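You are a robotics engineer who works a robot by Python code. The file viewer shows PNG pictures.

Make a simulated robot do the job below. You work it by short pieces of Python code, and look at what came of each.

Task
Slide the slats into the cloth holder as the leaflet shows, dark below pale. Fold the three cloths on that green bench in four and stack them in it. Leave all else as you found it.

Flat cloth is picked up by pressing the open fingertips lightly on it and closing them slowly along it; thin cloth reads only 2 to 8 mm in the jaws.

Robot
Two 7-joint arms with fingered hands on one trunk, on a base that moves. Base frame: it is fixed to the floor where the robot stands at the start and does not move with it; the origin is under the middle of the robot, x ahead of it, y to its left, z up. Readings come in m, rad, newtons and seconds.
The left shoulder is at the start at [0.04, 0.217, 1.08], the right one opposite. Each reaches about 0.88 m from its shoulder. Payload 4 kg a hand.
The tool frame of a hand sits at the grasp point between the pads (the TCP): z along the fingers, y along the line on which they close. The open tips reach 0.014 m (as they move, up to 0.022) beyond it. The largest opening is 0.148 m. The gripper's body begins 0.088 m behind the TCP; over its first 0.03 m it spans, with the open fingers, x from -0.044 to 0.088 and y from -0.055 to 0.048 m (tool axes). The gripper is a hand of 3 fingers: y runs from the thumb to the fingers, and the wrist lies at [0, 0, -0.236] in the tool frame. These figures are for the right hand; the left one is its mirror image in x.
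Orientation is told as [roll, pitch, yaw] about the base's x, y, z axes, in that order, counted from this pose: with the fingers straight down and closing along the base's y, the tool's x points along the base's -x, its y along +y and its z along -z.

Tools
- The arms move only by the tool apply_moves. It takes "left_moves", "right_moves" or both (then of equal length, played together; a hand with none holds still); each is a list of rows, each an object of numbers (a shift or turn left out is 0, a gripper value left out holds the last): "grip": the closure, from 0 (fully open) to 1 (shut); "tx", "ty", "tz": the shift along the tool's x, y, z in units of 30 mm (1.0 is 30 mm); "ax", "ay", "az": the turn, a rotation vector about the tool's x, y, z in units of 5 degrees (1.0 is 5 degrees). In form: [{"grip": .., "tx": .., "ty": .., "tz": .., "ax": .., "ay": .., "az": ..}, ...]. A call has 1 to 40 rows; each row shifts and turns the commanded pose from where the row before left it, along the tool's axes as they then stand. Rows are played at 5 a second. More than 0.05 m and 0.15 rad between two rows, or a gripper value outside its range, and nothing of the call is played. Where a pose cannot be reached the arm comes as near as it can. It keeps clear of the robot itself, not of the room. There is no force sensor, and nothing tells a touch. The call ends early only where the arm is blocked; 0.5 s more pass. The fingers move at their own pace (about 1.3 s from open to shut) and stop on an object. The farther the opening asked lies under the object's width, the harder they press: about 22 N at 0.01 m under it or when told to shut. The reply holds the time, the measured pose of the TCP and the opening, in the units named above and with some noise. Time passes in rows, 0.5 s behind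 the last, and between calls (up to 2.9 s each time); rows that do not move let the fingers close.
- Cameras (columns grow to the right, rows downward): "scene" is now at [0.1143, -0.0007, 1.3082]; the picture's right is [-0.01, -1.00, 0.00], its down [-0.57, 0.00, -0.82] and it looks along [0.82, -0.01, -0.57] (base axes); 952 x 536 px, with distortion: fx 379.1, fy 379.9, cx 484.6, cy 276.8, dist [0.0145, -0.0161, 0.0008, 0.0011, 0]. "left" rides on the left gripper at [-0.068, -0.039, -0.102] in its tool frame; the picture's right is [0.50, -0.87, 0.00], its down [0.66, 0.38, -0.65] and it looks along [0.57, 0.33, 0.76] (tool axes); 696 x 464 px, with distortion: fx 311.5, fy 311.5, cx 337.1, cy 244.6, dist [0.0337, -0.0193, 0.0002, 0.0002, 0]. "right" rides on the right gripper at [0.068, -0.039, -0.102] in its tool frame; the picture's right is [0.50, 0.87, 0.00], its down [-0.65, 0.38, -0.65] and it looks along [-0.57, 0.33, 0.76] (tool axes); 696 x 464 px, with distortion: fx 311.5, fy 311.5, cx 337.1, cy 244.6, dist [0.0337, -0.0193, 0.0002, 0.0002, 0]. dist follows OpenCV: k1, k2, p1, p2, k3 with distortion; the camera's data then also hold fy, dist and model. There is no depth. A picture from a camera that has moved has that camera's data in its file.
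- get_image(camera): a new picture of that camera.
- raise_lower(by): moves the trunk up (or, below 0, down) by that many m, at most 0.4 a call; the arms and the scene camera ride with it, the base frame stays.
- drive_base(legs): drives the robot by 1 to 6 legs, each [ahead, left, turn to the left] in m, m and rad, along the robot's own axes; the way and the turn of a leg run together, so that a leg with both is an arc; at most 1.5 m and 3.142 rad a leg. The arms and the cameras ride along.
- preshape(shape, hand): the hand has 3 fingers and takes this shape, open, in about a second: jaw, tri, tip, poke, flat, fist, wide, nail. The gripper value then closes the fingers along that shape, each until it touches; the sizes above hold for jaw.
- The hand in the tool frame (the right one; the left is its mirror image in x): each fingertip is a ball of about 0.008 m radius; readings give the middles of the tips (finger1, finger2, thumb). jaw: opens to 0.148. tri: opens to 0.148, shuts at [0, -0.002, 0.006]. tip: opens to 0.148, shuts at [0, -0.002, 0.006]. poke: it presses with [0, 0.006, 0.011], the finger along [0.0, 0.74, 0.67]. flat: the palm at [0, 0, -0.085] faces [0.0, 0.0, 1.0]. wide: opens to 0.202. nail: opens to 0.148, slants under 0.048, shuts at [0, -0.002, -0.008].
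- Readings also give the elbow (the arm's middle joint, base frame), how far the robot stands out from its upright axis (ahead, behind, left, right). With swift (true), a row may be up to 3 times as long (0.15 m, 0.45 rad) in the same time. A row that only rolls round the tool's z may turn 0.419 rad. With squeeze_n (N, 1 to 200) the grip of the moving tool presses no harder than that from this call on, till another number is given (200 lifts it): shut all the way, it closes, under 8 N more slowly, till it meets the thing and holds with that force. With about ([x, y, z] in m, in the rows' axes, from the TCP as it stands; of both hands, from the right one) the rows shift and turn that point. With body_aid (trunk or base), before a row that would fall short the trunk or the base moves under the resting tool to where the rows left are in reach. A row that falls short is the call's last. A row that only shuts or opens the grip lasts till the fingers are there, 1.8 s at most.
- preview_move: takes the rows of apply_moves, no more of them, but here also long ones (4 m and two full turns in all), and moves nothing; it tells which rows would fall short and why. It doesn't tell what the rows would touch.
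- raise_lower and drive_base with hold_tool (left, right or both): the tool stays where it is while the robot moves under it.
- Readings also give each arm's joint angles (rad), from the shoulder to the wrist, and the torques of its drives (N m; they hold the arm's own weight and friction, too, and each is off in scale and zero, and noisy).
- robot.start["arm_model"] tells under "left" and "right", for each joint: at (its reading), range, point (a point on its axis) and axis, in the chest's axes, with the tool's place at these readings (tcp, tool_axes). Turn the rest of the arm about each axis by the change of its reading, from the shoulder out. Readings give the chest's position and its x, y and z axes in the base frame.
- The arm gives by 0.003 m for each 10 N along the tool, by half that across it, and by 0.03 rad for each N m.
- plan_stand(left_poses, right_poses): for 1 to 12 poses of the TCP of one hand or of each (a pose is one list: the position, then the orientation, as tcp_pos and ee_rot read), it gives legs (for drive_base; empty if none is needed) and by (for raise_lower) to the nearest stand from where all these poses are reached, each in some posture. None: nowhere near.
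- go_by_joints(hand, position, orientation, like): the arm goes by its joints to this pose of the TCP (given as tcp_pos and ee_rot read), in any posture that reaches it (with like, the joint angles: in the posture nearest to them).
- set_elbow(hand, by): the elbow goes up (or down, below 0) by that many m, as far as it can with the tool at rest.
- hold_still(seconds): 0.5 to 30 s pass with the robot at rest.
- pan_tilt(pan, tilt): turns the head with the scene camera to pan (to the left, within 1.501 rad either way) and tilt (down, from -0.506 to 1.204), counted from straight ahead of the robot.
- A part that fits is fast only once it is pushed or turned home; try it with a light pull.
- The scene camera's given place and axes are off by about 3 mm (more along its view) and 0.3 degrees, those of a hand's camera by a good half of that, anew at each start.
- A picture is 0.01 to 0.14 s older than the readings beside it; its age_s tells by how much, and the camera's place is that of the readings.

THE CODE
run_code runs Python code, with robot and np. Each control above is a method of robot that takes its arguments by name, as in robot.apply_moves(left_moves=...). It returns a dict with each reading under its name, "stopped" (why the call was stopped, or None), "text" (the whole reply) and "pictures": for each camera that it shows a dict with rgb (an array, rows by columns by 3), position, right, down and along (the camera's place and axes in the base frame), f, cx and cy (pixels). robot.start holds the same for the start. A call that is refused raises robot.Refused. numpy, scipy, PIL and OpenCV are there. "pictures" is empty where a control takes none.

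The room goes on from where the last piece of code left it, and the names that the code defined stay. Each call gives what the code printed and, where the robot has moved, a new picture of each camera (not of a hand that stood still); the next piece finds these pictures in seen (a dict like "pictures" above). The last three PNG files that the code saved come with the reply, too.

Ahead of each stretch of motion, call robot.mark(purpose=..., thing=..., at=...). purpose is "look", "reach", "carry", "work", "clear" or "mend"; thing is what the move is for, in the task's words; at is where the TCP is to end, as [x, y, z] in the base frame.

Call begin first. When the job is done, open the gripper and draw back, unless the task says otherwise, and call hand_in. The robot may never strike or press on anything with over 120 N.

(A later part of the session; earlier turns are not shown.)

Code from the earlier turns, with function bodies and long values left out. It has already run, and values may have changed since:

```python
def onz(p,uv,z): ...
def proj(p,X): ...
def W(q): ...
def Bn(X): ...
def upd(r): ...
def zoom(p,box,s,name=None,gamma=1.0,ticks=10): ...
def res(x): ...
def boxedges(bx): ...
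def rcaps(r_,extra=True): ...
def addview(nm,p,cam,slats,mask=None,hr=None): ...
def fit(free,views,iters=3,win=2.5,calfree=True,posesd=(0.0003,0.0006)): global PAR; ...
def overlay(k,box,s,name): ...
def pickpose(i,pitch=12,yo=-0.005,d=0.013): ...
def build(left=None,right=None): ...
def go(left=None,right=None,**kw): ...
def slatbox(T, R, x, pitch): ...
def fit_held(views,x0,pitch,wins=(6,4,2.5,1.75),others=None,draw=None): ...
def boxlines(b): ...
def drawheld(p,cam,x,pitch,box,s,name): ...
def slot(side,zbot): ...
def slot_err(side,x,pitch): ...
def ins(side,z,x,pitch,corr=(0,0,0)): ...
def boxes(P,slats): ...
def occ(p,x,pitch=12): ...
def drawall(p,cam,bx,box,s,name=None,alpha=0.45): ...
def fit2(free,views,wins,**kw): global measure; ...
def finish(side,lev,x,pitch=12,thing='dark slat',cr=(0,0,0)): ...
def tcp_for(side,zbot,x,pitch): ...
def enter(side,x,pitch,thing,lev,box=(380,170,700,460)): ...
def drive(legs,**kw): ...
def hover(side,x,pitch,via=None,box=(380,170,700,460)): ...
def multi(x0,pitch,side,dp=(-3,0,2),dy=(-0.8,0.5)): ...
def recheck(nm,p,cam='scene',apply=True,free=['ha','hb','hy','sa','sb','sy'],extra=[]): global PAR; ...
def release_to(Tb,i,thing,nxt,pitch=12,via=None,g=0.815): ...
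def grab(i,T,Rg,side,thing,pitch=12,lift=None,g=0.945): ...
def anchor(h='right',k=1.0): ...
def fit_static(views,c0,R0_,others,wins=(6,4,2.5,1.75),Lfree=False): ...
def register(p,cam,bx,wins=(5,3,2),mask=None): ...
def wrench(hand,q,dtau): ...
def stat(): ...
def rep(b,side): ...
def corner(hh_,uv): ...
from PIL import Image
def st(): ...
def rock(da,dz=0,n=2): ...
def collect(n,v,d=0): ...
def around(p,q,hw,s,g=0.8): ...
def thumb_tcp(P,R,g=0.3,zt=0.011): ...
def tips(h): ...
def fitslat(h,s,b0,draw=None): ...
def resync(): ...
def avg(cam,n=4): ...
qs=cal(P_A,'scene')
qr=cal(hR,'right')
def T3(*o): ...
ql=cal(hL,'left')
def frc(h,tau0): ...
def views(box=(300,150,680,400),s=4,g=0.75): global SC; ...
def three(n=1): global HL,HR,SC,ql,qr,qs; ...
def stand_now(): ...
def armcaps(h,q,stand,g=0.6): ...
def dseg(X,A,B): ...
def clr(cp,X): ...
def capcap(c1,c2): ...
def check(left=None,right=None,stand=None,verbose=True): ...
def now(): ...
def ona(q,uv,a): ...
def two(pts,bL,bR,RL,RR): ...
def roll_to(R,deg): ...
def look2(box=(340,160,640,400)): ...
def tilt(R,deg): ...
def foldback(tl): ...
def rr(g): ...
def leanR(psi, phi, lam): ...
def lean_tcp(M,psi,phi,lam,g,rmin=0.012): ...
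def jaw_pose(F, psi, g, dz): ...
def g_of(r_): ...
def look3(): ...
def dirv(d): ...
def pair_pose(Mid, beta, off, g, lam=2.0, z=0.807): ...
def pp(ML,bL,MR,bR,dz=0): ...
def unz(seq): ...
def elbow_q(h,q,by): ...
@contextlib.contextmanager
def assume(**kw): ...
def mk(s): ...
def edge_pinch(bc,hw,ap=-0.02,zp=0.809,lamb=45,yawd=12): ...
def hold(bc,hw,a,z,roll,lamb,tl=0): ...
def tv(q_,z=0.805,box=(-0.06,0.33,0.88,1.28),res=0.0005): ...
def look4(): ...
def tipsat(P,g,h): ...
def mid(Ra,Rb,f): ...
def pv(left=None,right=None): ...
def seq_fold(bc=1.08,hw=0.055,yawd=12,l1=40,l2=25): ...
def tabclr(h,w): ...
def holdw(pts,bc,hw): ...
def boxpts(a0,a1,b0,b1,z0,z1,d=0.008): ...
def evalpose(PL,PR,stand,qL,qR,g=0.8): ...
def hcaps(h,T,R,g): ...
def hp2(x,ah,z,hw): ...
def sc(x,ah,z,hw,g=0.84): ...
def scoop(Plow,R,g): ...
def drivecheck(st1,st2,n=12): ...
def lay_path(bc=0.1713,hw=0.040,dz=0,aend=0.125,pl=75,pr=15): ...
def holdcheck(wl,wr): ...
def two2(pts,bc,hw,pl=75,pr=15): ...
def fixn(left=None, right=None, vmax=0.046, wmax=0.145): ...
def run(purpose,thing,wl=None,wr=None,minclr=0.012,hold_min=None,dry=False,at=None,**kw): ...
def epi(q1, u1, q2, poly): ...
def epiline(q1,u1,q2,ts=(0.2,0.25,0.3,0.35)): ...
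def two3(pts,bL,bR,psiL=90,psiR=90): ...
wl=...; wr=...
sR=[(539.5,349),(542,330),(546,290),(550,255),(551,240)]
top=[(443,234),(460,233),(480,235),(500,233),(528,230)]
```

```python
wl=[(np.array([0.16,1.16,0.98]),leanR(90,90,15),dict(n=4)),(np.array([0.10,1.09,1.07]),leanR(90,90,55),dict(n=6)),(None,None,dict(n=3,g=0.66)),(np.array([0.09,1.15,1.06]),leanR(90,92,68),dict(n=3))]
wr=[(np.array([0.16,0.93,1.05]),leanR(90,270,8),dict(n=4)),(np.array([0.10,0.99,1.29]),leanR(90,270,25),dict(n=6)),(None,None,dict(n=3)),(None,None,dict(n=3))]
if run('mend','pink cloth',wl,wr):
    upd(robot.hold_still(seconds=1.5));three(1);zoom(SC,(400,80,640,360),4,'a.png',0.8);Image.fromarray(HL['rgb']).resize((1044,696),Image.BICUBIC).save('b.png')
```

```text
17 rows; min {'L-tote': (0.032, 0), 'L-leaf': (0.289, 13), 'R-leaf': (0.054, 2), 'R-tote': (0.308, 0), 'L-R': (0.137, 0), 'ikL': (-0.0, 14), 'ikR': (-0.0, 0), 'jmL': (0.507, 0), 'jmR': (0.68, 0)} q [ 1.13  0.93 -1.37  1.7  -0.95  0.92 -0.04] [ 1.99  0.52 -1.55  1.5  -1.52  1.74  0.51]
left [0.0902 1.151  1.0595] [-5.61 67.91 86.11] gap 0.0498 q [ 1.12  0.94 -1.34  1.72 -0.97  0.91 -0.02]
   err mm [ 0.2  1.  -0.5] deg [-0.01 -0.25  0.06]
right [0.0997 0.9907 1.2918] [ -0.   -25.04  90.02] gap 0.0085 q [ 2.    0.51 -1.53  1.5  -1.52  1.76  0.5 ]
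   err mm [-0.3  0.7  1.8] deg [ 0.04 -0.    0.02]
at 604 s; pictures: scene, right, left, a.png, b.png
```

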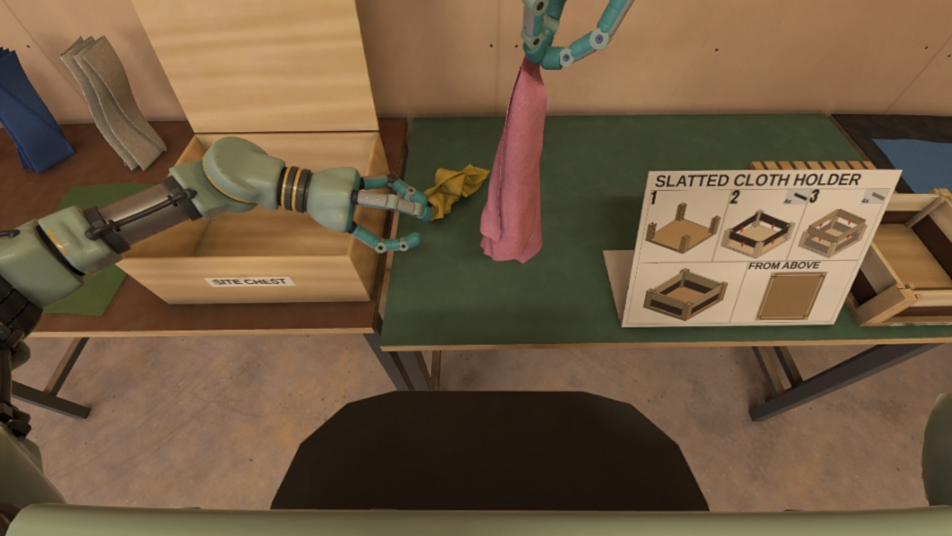

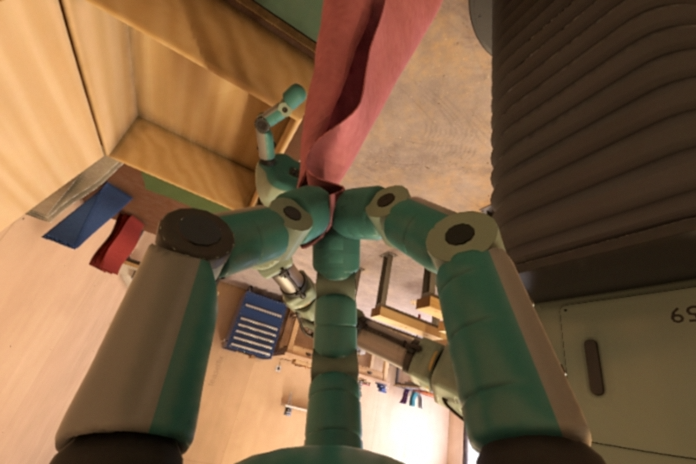

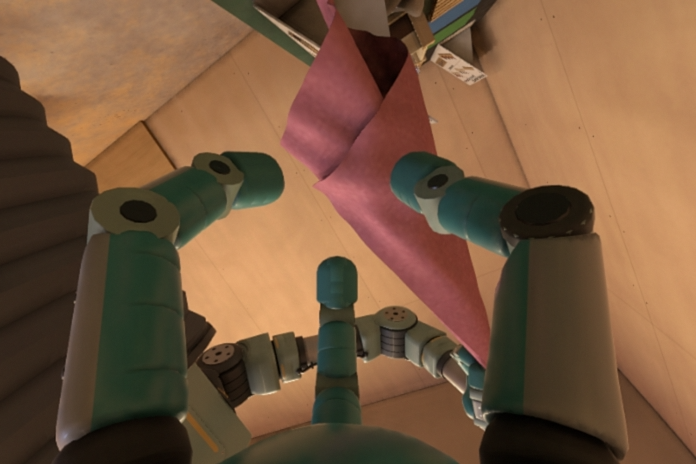

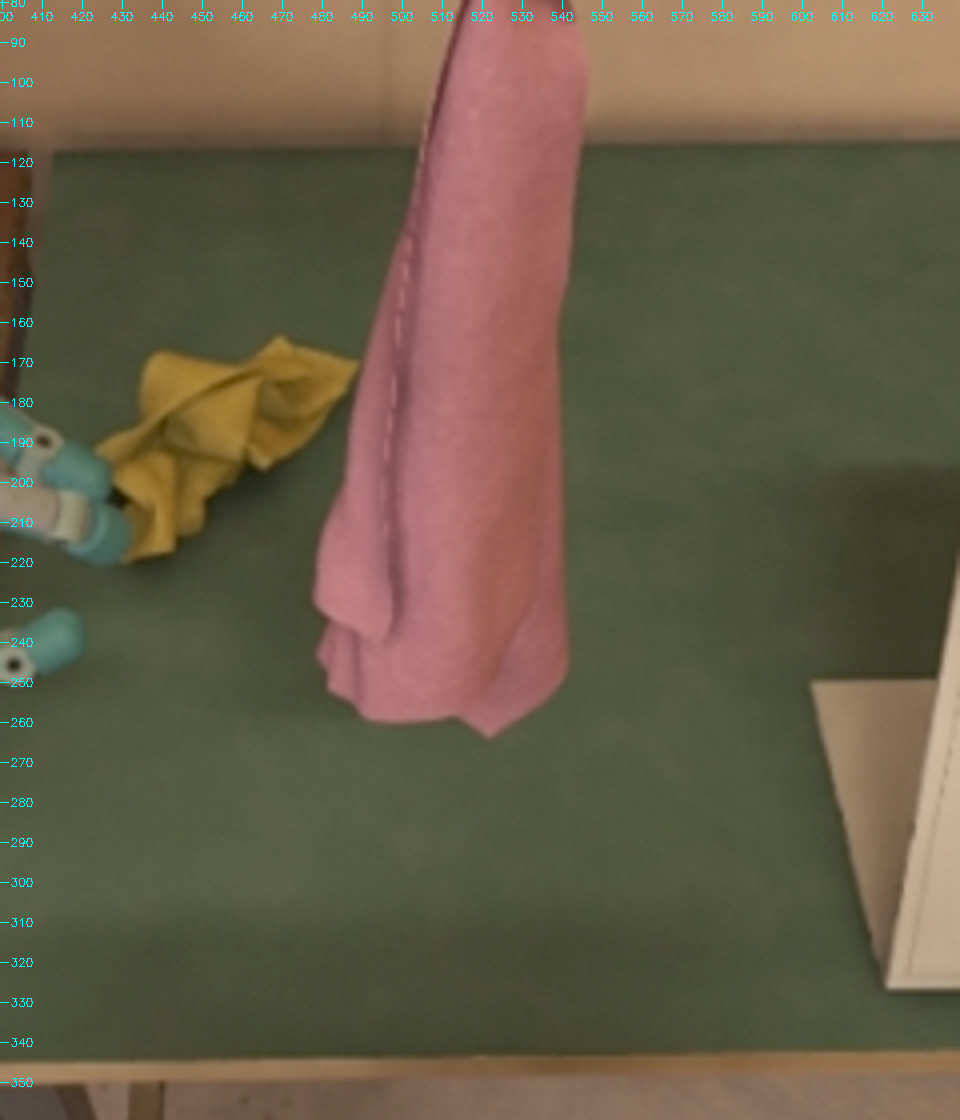

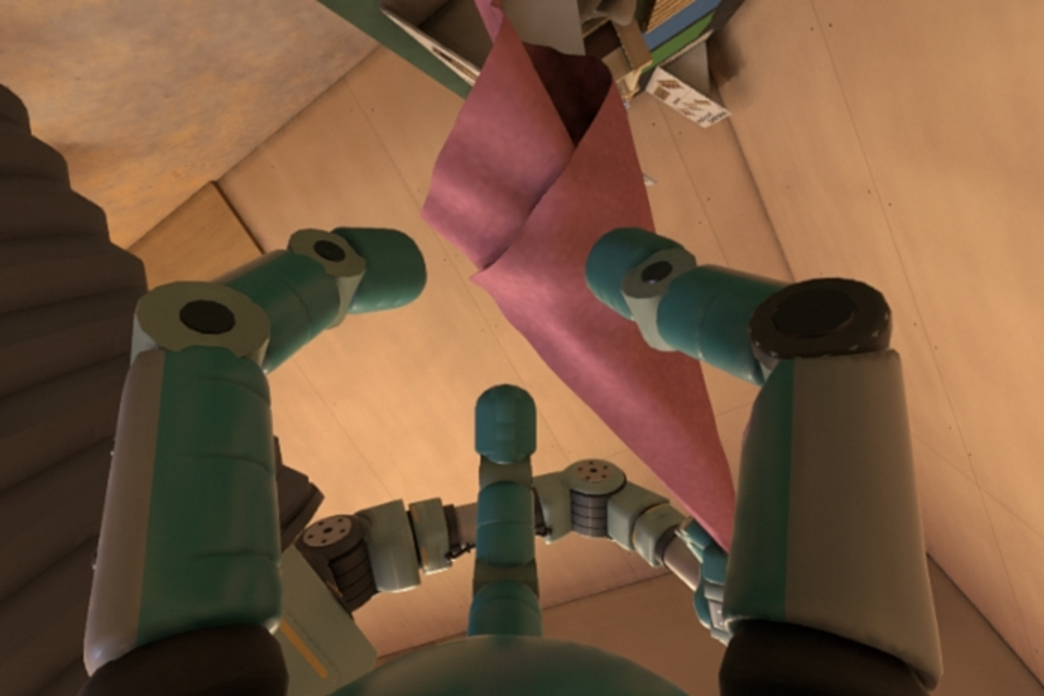

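```python
print(T3((qs,(496,240)),(ql,(314,186))),T3((qs,(482,251)),(ql,(281,143))))
wr=[(np.array([0.10,1.0,1.29]),leanR(15,15,12),dict(n=11))]
if run('mend','pink cloth',None,wr):
    upd(robot.hold_still(seconds=1.5));three(1);zoom(SC,(400,80,640,360),4,'a.png',0.8);Image.fromarray(HL['rgb']).resize((1044,696),Image.BICUBIC).save('b.png')
```

```text
(array([0.0544, 1.0329, 1.0455]), [array([-0.1,  0.4]), array([0.7, 0.1])]) (array([0.0583, 1.0548, 1.01  ]), [array([-0.7,  2. ]), array([4.8, 0.6])])
11 rows; min {'L-tote': (0.064, 0), 'L-leaf': (0.358, 0), 'R-leaf': (0.293, 0), 'R-tote': (0.42, 10), 'L-R': (0.211, 10), 'ikL': (0.0, 0), 'ikR': (-0.0, 10), 'jmL': (0.79, 0), 'jmR': (0.496, 10)} q [ 1.12  0.94 -1.34  1.72 -0.97  0.91 -0.02] [ 2.17  0.09 -1.95  1.02 -1.64  2.3   1.31]
right [0.0999 1.0016 1.2915] [-0.15 11.98 14.92] gap 0.0082 q [ 2.18  0.11 -1.93  1.06 -1.64  2.29  1.35]
   err mm [-0.1  1.6  1.5] deg [-0.14 -0.06 -0.05]
at 611 s; pictures: scene, right, a.png, b.png
```

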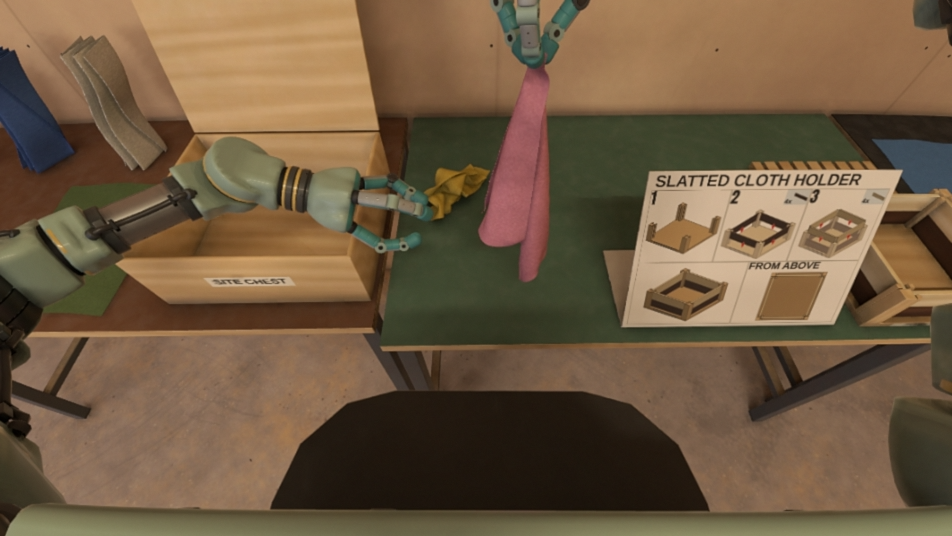

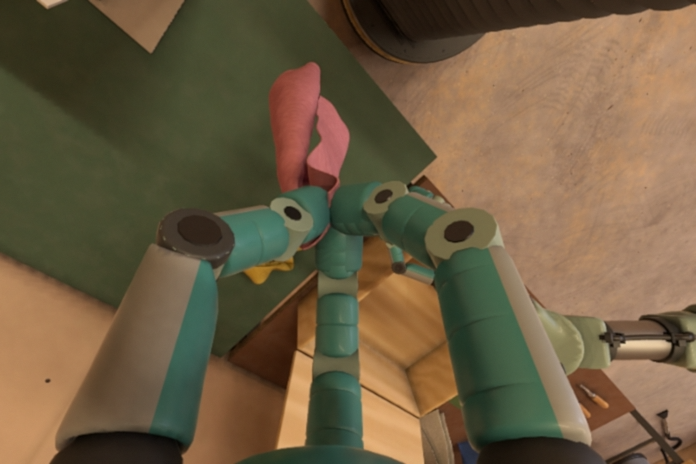

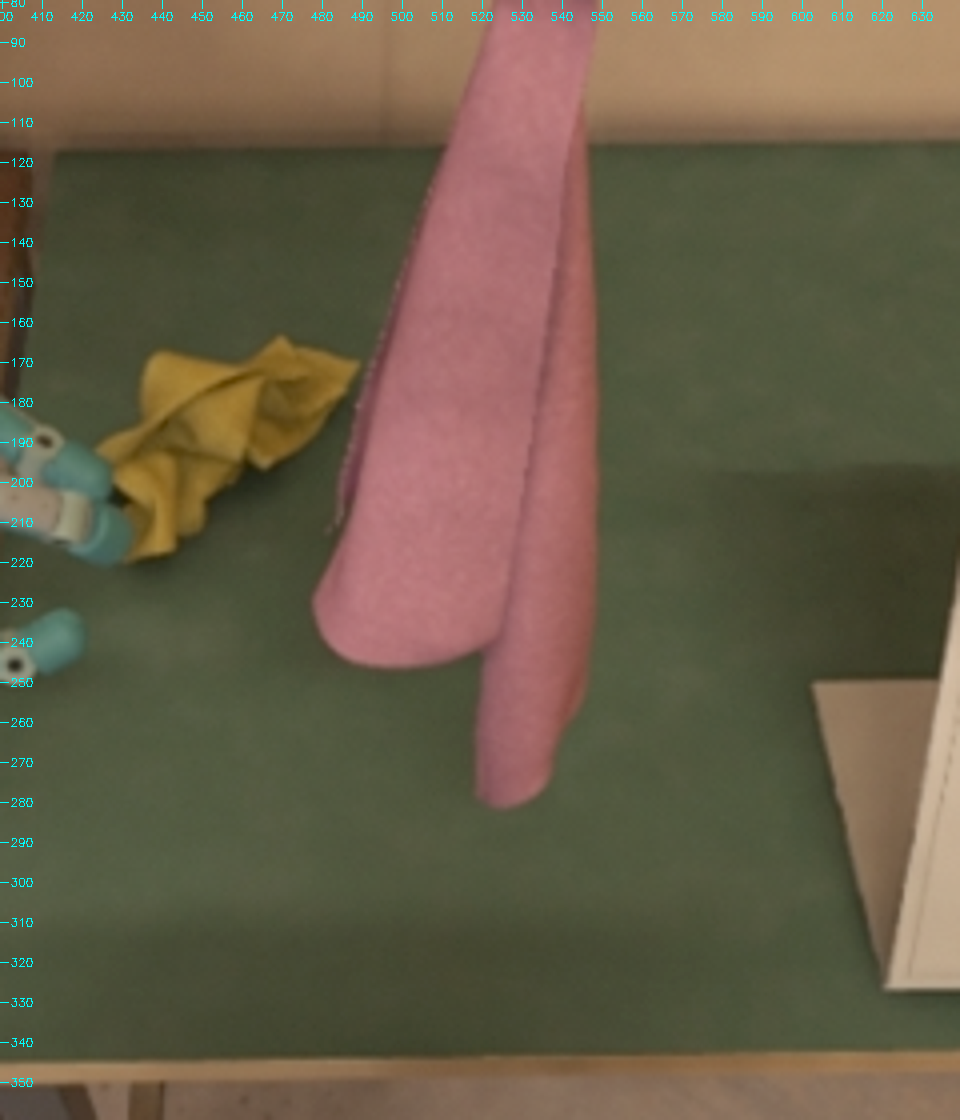

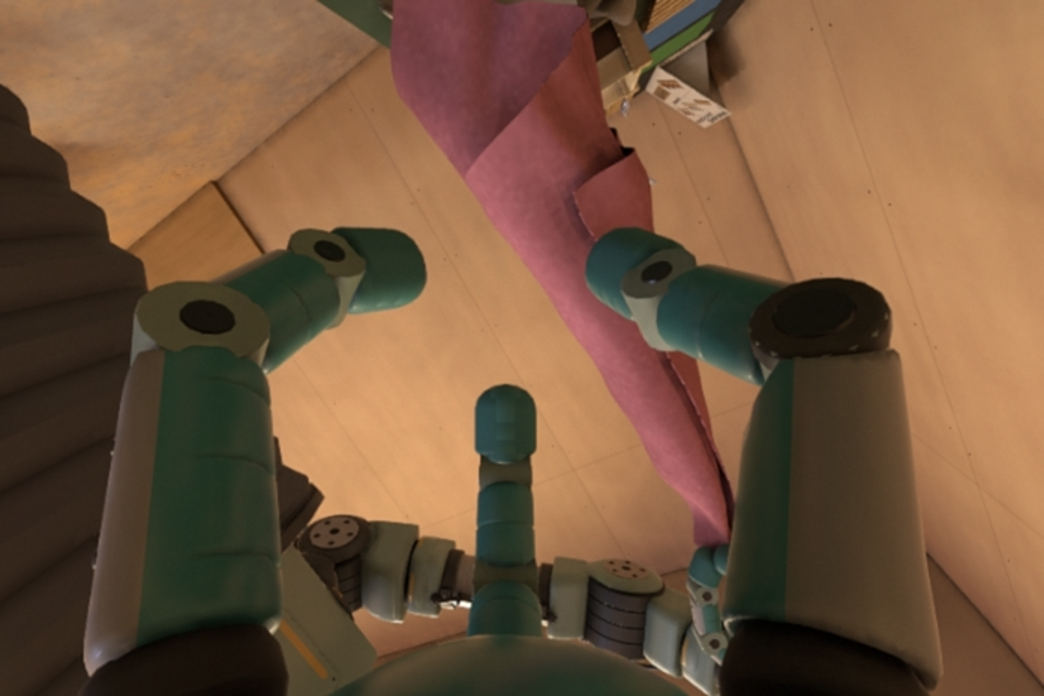

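```python
print(T3((qs,(481.5,212.5)),(ql,(382,130))))
edge=[(481.5,212.5),(484,203),(487,188),(492,172),(499,153)]
for u in[(387,148),(393,158)]: print('side',epi(ql,u,qs,edge))
epiline(ql,(423,100),qs,(0.2,0.22,0.24,0.26));epiline(ql,(402,114),qs,(0.2,0.21,0.22,0.23))
epiline(ql,(311,118),qs,(0.2,0.22,0.24,0.26,0.28));epiline(ql,(390,12),qs,(0.2,0.22,0.24,0.26,0.28))
zoom(SC,(465,160,545,260),10,'a.png',0.9);zoom(HL,(300,0,470,200),5,'b.png',0.8);zoom(HR,(260,50,370,210),6,'c.png',0.8);
```

```text
(array([0.1198, 1.0548, 1.0354]), [array([-0. ,  0.2]), array([0.4, 0.1])])
side (array([0.1173, 1.053 , 1.0468]), np.float64(0.1))
side (array([0.1178, 1.0515, 1.0546]), np.float64(0.1))
   (423, 100) 0.2 [0.147 1.074 1.033] [469.7 201.6]
   (423, 100) 0.22 [0.149 1.054 1.032] [481.8 200.8]
   (423, 100) 0.24 [0.151 1.034 1.032] [493.8 200. ]
   (423, 100) 0.26 [0.153 1.014 1.032] [505.8 199.2]
   (402, 114) 0.2 [0.134 1.073 1.033] [470.1 207.1]
   (402, 114) 0.21 [0.134 1.063 1.033] [476.2 207. ]
   (402, 114) 0.22 [0.135 1.053 1.033] [482.4 206.9]
   (402, 114) 0.23 [0.135 1.043 1.033] [488.5 206.7]
   (311, 118) 0.2 [0.087 1.079 1.009] [466.6 239.2]
   (311, 118) 0.22 [0.083 1.06  1.006] [478.6 242.1]
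   (311, 118) 0.24 [0.079 1.04  1.003] [490.7 245.1]
   (311, 118) 0.26 [0.075 1.021 1.   ] [502.8 248. ]
   (311, 118) 0.28 [0.071 1.002 0.997] [514.8 251. ]
   (390, 12) 0.2 [0.149 1.08  0.988] [466.9 219.3]
   (390, 12) 0.22 [0.151 1.061 0.983] [478.  220.2]
   (390, 12) 0.24 [0.154 1.042 0.978] [488.9 221.1]
   (390, 12) 0.26 [0.156 1.023 0.973] [499.6 221.9]
   (390, 12) 0.28 [0.158 1.003 0.968] [510.2 222.8]
at 611 s; pictures: a.png, b.png, c.png
```

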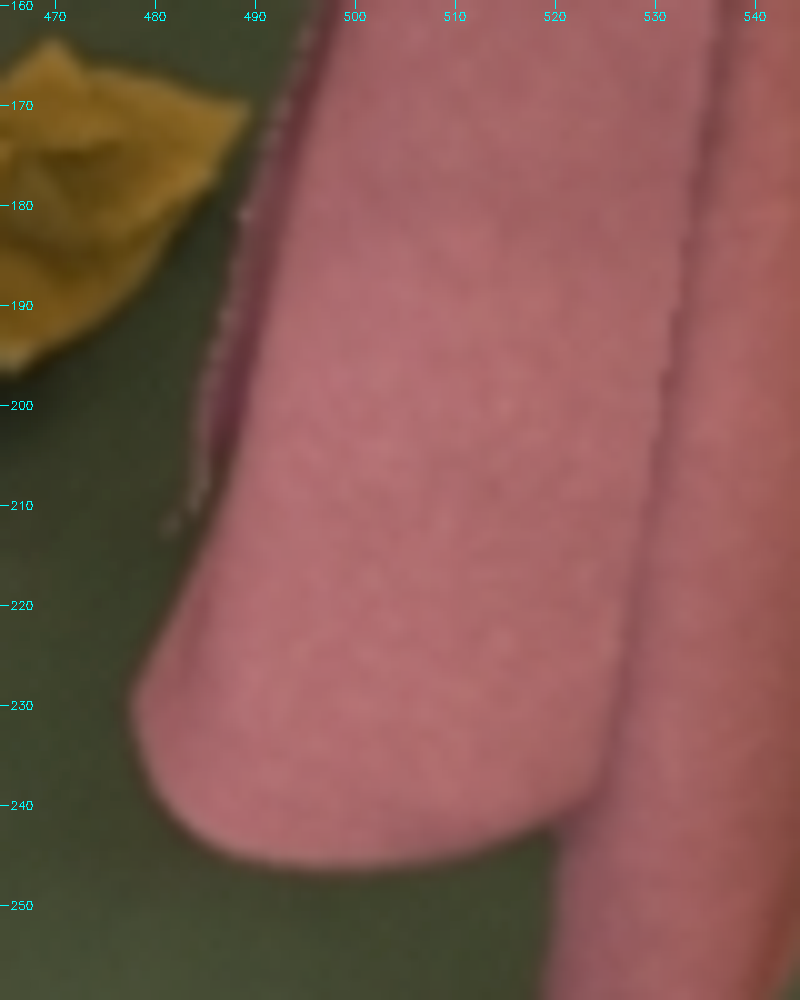

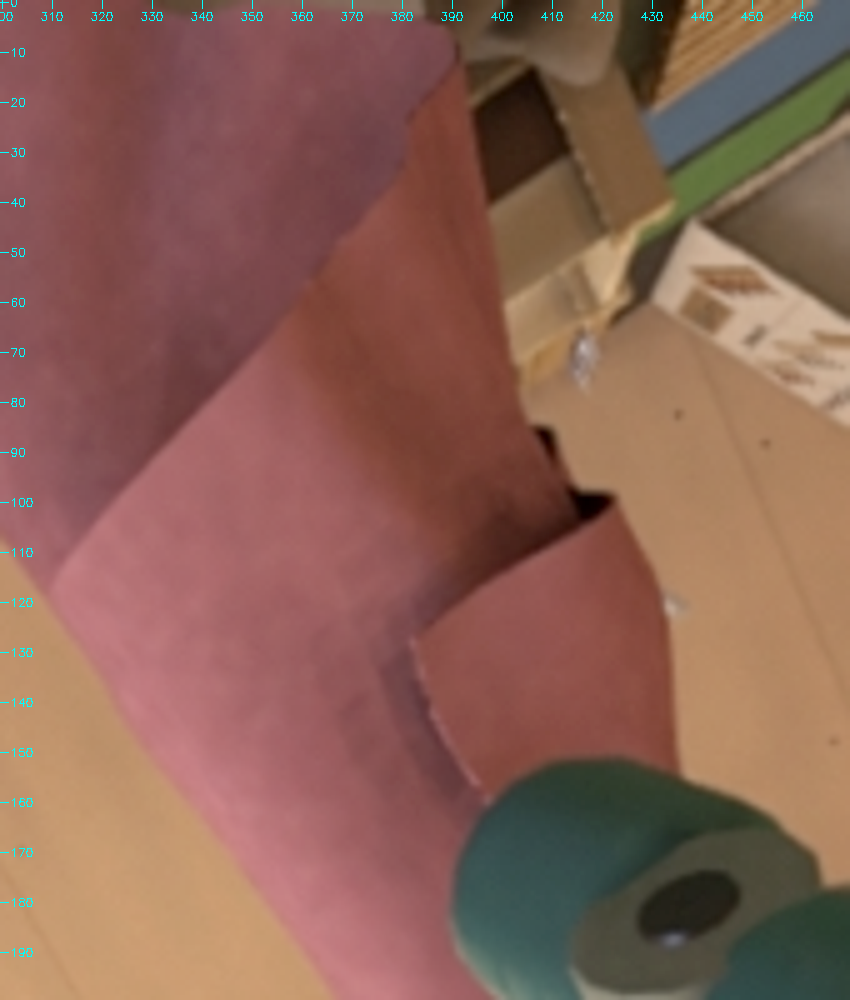

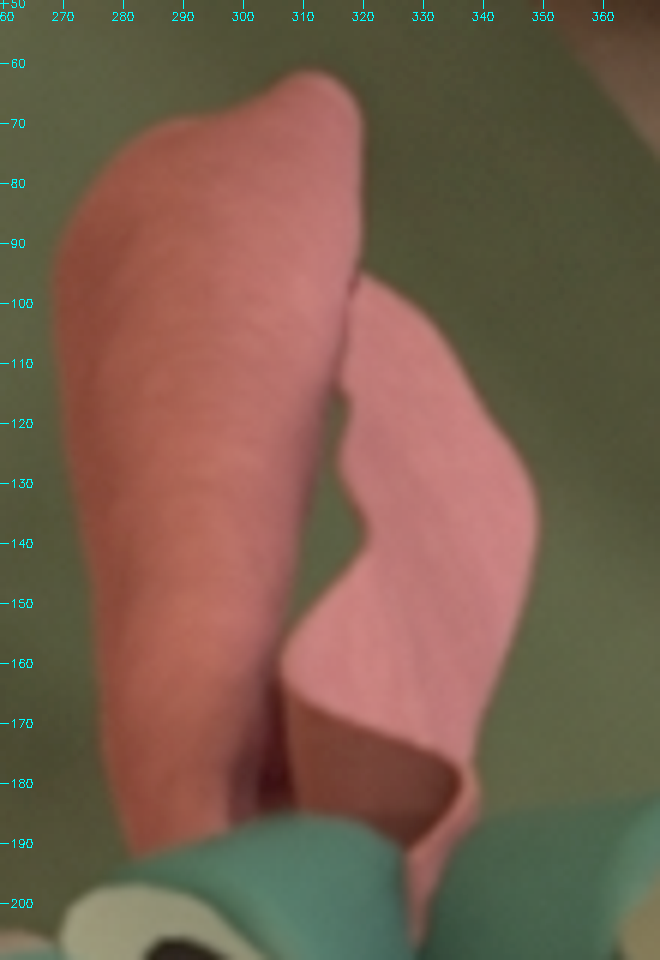

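```python
wr=[(np.array([0.085,1.02,1.30]),leanR(-58,-58,10),dict(n=10))]
wl=[(np.array([0.115,1.12,1.065]),leanR(92,95,72),dict(n=4,g=0.72))]
if run('mend','pink cloth',wl,wr):
    upd(robot.hold_still(seconds=1.5));three(1);zoom(SC,(420,130,580,300),6,'a.png',0.8);zoom(HL,(240,0,480,300),3.5,'b.png',0.8)
```

```text
10 rows; min {'L-tote': (0.059, 0), 'L-leaf': (0.32, 9), 'R-leaf': (0.304, 0), 'R-tote': (0.416, 9), 'L-R': (0.182, 9), 'ikL': (-0.0, 0), 'ikR': (-0.0, 0), 'jmL': (0.817, 0), 'jmR': (0.052, 9)} q [ 1.09  0.84 -1.31  1.65 -0.93  0.84 -0.02] [ 2.12  0.26 -1.69  1.29 -1.6   2.04  2.95]
left [0.1152 1.1194 1.0666] [-9.8  71.68 84.73] gap 0.0413 q [ 1.1   0.86 -1.33  1.67 -0.92  0.81 -0.02]
   err mm [ 0.2 -0.6  1.6] deg [ 0.06 -0.21 -0.03]
right [0.0862 1.0195 1.3   ] [ -0.24  10.11 -58.21] gap 0.0082 q [ 2.13  0.26 -1.69  1.3  -1.59  2.04  2.96]
   err mm [ 1.2 -0.5 -0. ] deg [-0.03  0.26 -0.17]
at 619 s; pictures: scene, right, left, a.png, b.png
```

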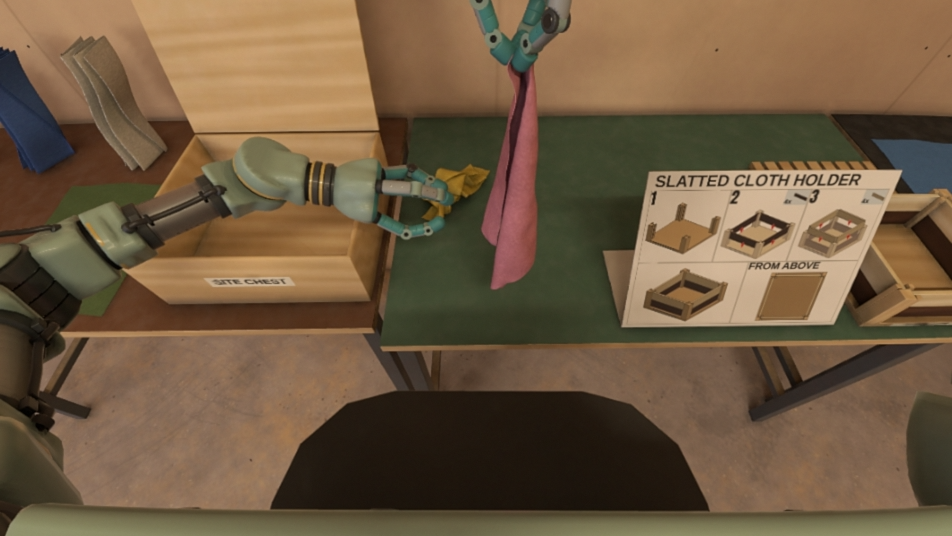

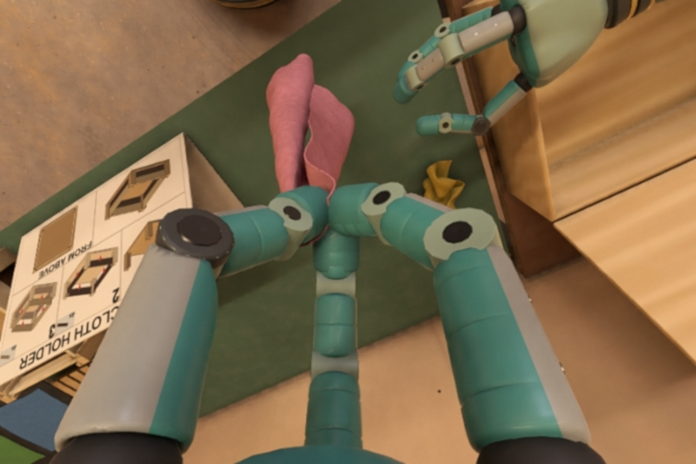

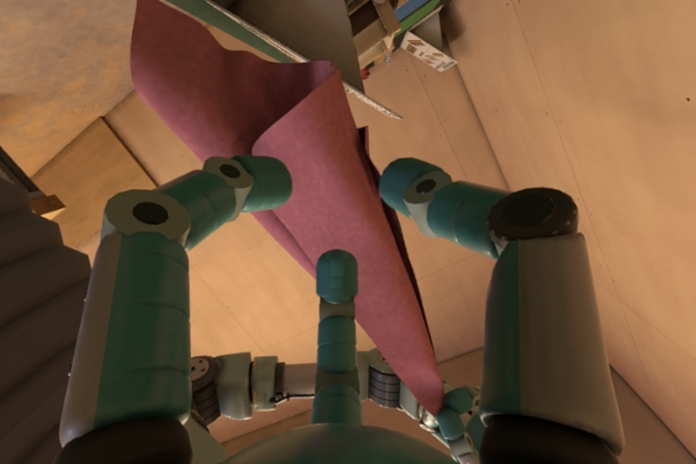

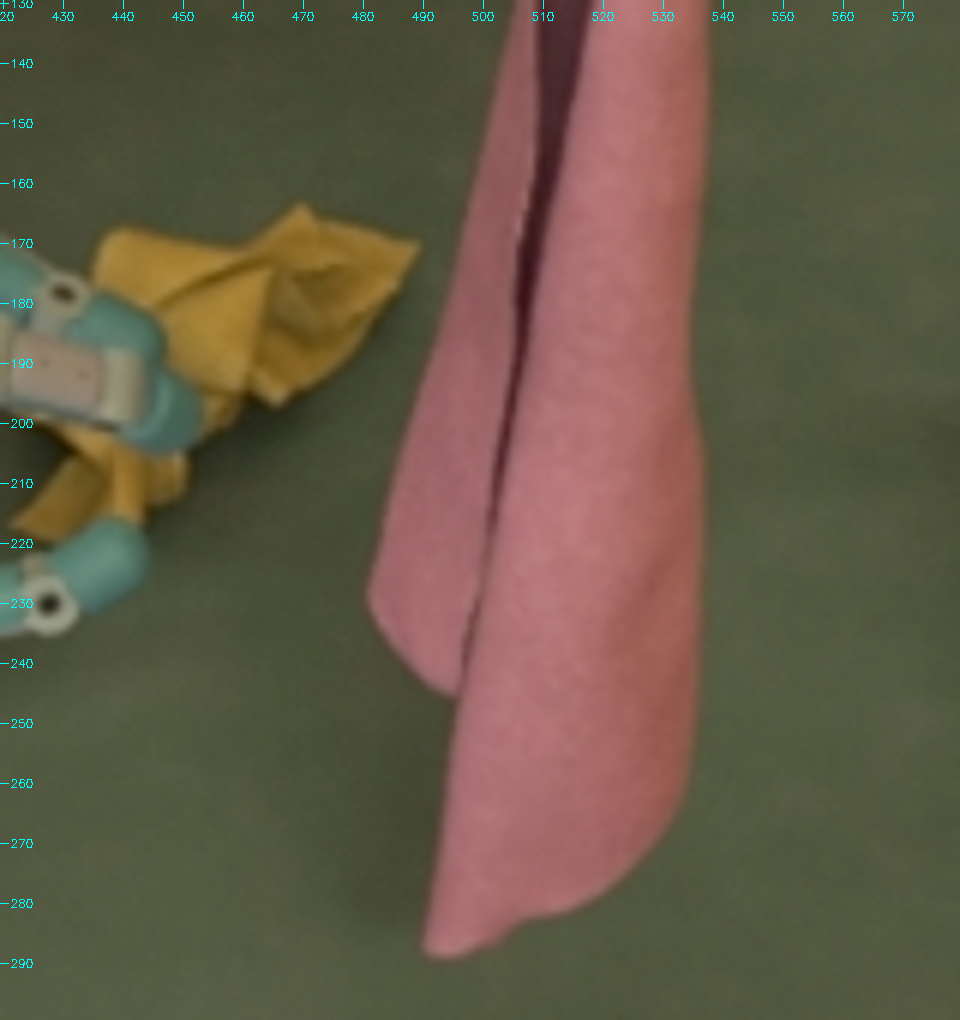

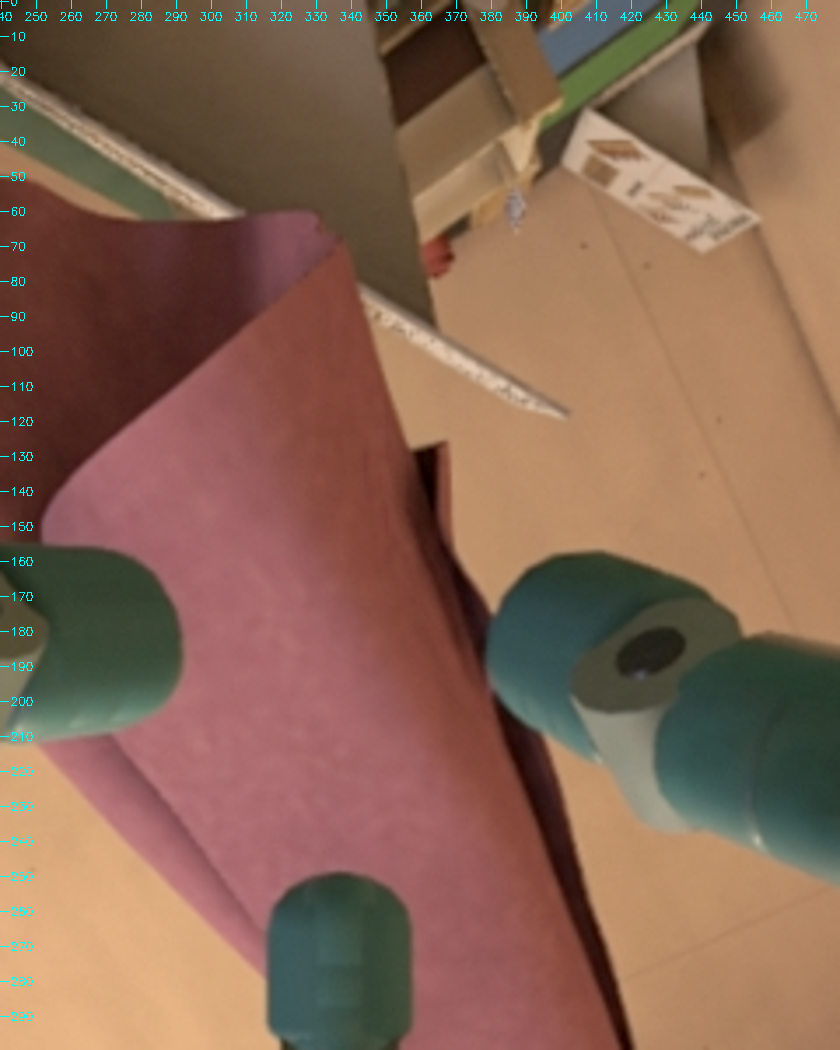

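```python
epiline(ql,(365,130),qs,(0.17,0.19,0.21,0.23,0.25));epiline(ql,(338,68),qs,(0.19,0.21,0.23));epiline(ql,(357,130),qs,(0.17,0.19,0.21))
zoom(HL,(330,100,410,220),9,'b.png',0.6);zoom(HR,(260,40,380,210),6,'c.png',0.8);print(proj(qr,W([0.143,1.016,1.044])))
```

```text
(365, 130) 0.17 [0.141 1.07  1.042] [471.7 200.2]
   (365, 130) 0.19 [0.141 1.05  1.043] [484.  200.1]
   (365, 130) 0.21 [0.14  1.03  1.044] [496.4 200. ]
   (365, 130) 0.23 [0.139 1.01  1.044] [508.9 199.9]
   (365, 130) 0.25 [0.139 0.99  1.045] [521.4 199.8]
   (338, 68) 0.19 [0.144 1.052 1.009] [483.  213.4]
   (338, 68) 0.21 [0.143 1.032 1.006] [494.7 214.6]
   (338, 68) 0.23 [0.143 1.012 1.003] [506.3 215.9]
   (357, 130) 0.17 [0.138 1.07  1.04 ] [471.6 202.7]
   (357, 130) 0.19 [0.137 1.05  1.04 ] [484.  202.9]
   (357, 130) 0.21 [0.136 1.03  1.041] [496.4 203.1]
[338.0365 162.078 ]
at 619 s; pictures: b.png, c.png
```

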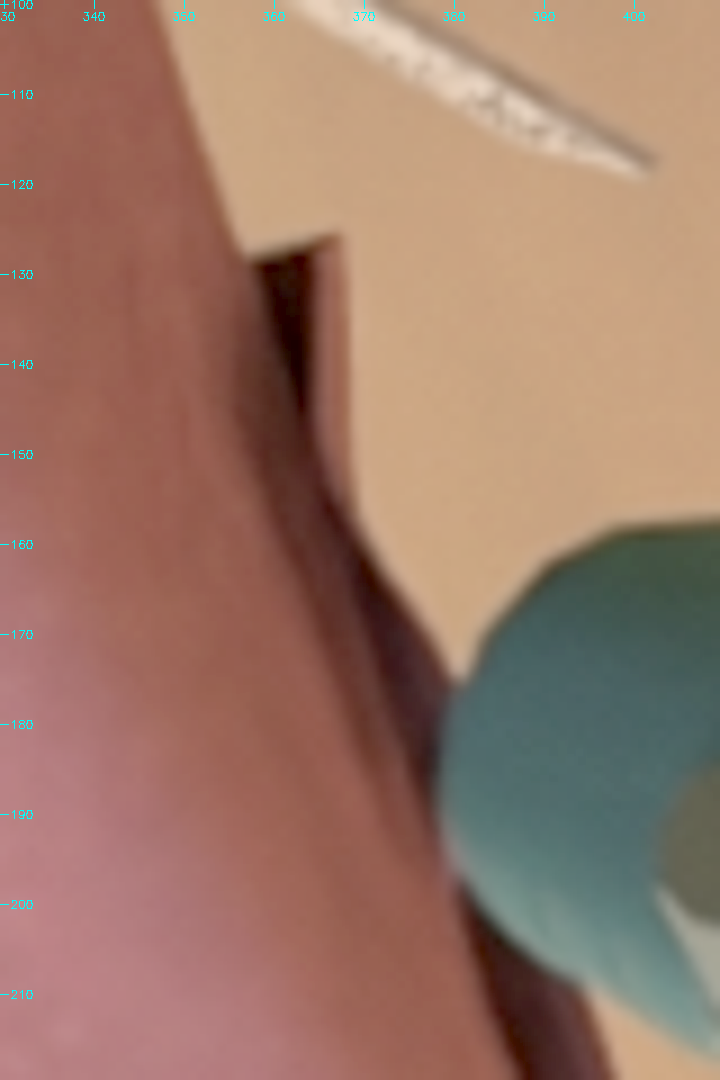

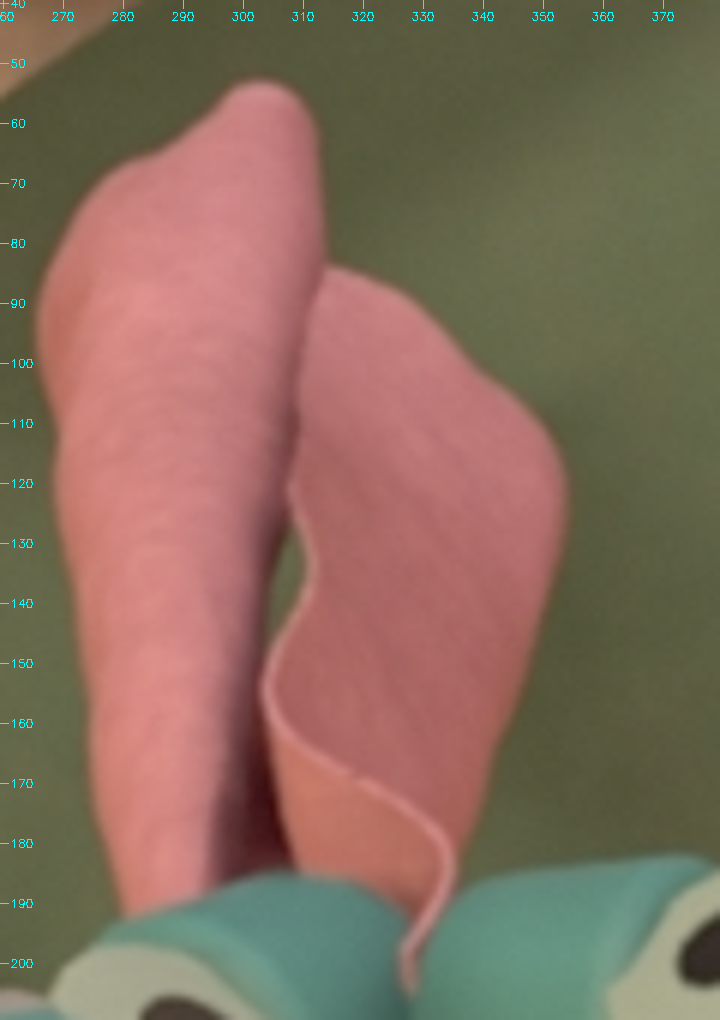

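```python
R_=leanR(82,82,76)
wl=[(np.array([0.152,1.06,1.064]),R_,dict(n=3,g=0.78)),(np.array([0.147,1.042,1.062]),R_,dict(n=2)),(np.array([0.133,1.036,1.061]),R_,dict(n=3)),(np.array([0.132,1.006,1.060]),R_,dict(n=4))]
if run('mend','pink cloth',wl,None):
    zoom(SC,(420,130,580,300),6,'a.png',0.8);zoom(HL,(220,60,480,320),4,'b.png',0.6);print(tips('left').round(3))
```

```text
12 rows; min {'L-tote': (0.071, 0), 'L-leaf': (0.203, 11), 'R-leaf': (0.332, 0), 'R-tote': (0.419, 0), 'L-R': (0.159, 11), 'ikL': (-0.0, 3), 'ikR': (0.0, 0), 'jmL': (0.883, 11), 'jmR': (0.04, 0)} q [ 1.14  0.48 -1.35  1.29 -0.9   1.08 -0.21] [ 2.13  0.26 -1.69  1.3  -1.59  2.04  2.96]
left [0.1317 1.0047 1.0616] [-1.32 76.   80.69] gap 0.0318 q [ 1.14  0.5  -1.33  1.32 -0.91  1.06 -0.19]
   err mm [-0.3 -1.3  1.6] deg [-0.05 -0.31 -0.03]
[[0.12  1.005 1.04 ]
 [0.119 0.995 1.08 ]
 [0.156 0.995 1.059]]
at 623 s; pictures: scene, left, a.png, b.png
```

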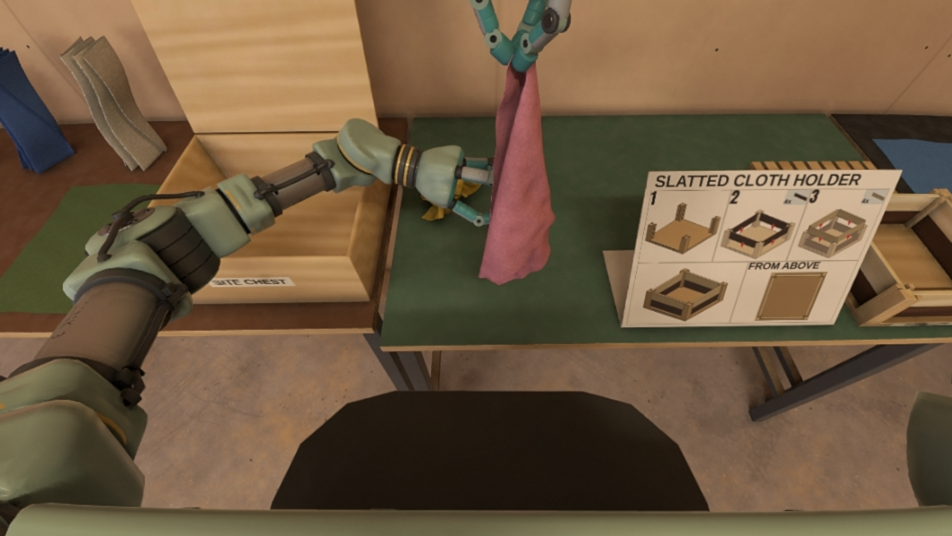

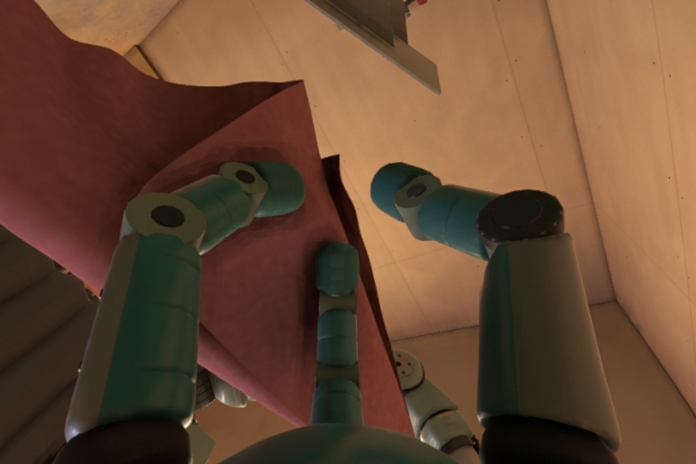

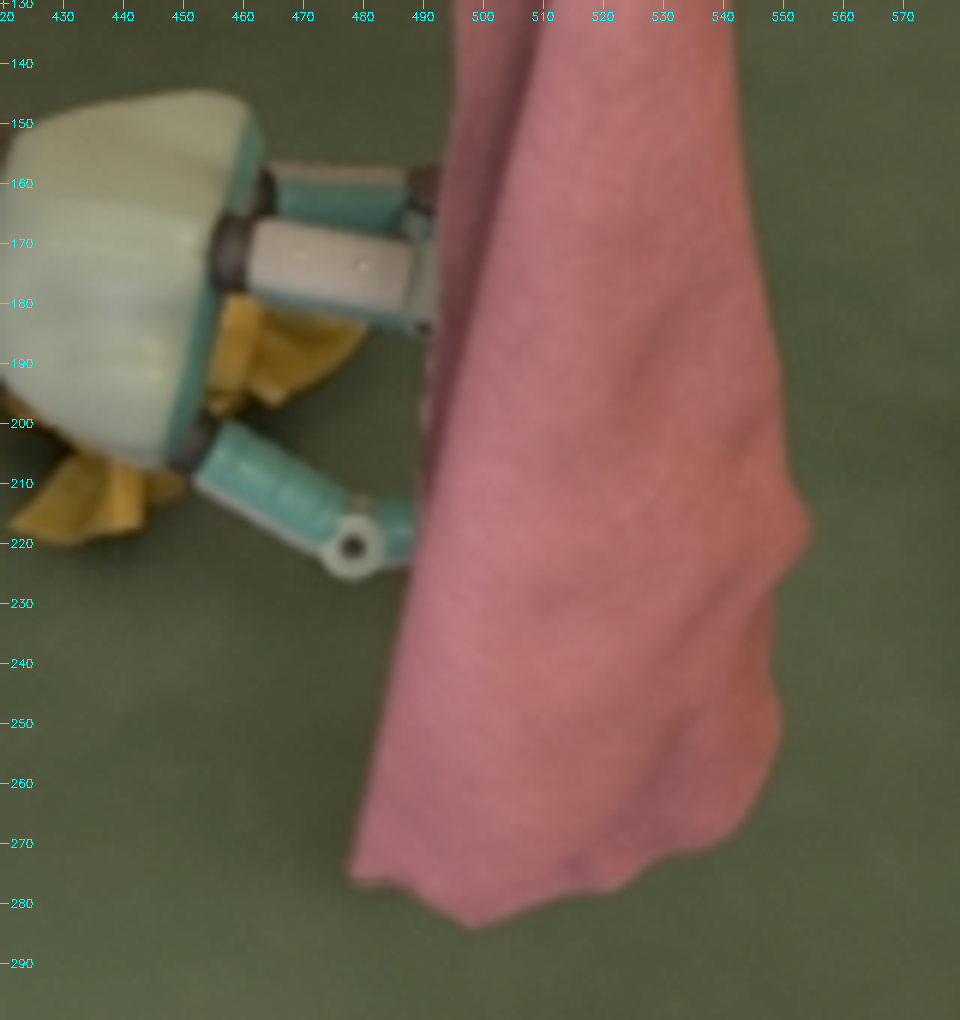

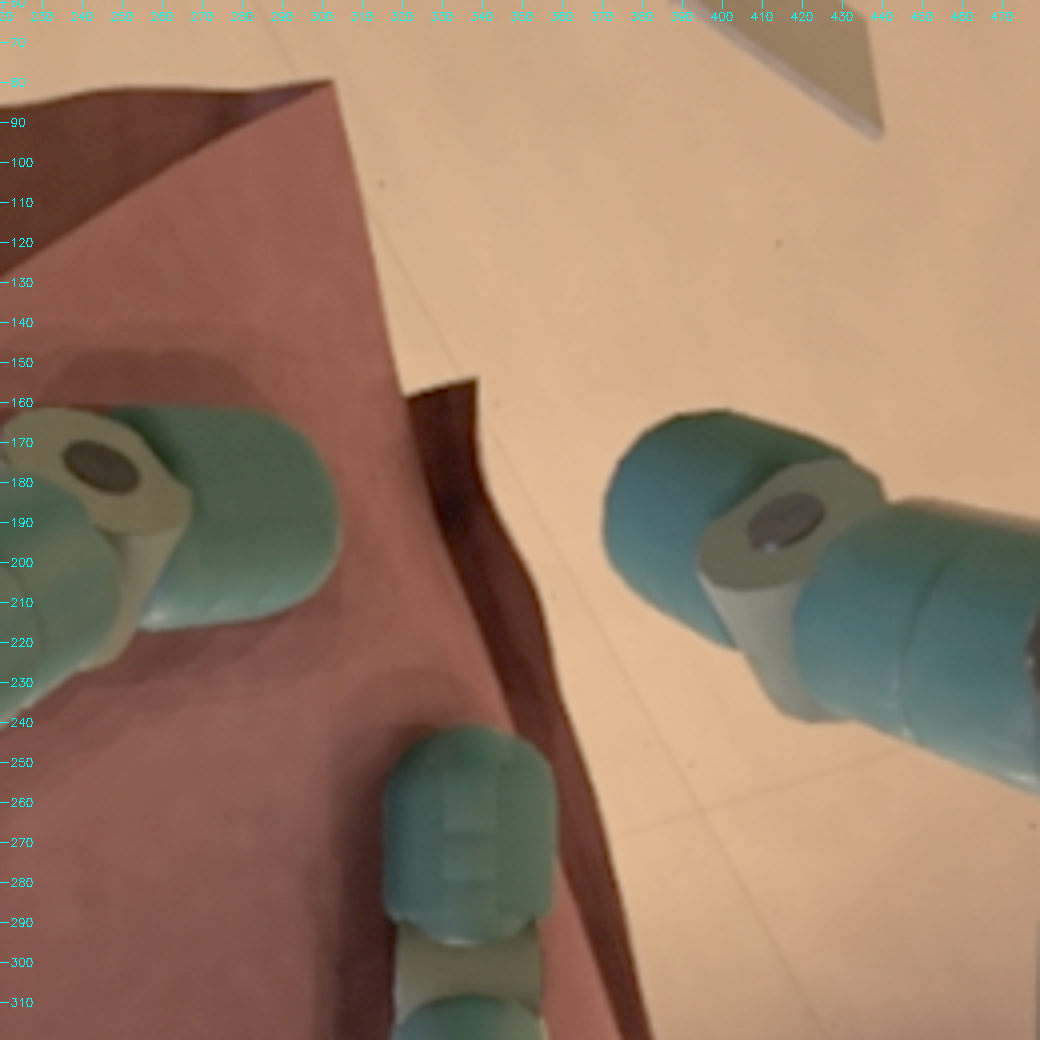

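```python
R_=leanR(100,100,74)
wl=[(np.array([0.14,1.07,1.06]),None,dict(n=3)),(np.array([0.085,1.115,1.04]),R_,dict(n=4,g=0.55))]
if run('mend','pink cloth',wl,None):
    upd(robot.hold_still(seconds=1.5));three(1);zoom(SC,(420,130,580,300),6,'a.png',0.8);zoom(HL,(130,0,480,320),3.2,'b.png',0.7);zoom(HR,(250,30,390,210),5,'c.png',0.8)
```

```text
7 rows; min {'L-tote': (0.037, 6), 'L-leaf': (0.224, 0), 'R-leaf': (0.333, 0), 'R-tote': (0.42, 0), 'L-R': (0.164, 0), 'ikL': (-0.0, 3), 'ikR': (0.0, 0), 'jmL': (0.702, 6), 'jmR': (0.038, 0)} q [ 0.98  0.9  -1.32  1.81 -0.89  0.59  0.08] [ 2.13  0.26 -1.69  1.31 -1.59  2.04  2.96]
left [0.0882 1.1139 1.0402] [-0.63 73.85 99.42] gap 0.0655 q [ 0.99  0.91 -1.32  1.83 -0.91  0.58  0.11]
   err mm [ 3.2 -1.1  0.2] deg [ 0.18 -0.15  0.03]
at 631 s; pictures: scene, left, a.png, b.png, c.png
```

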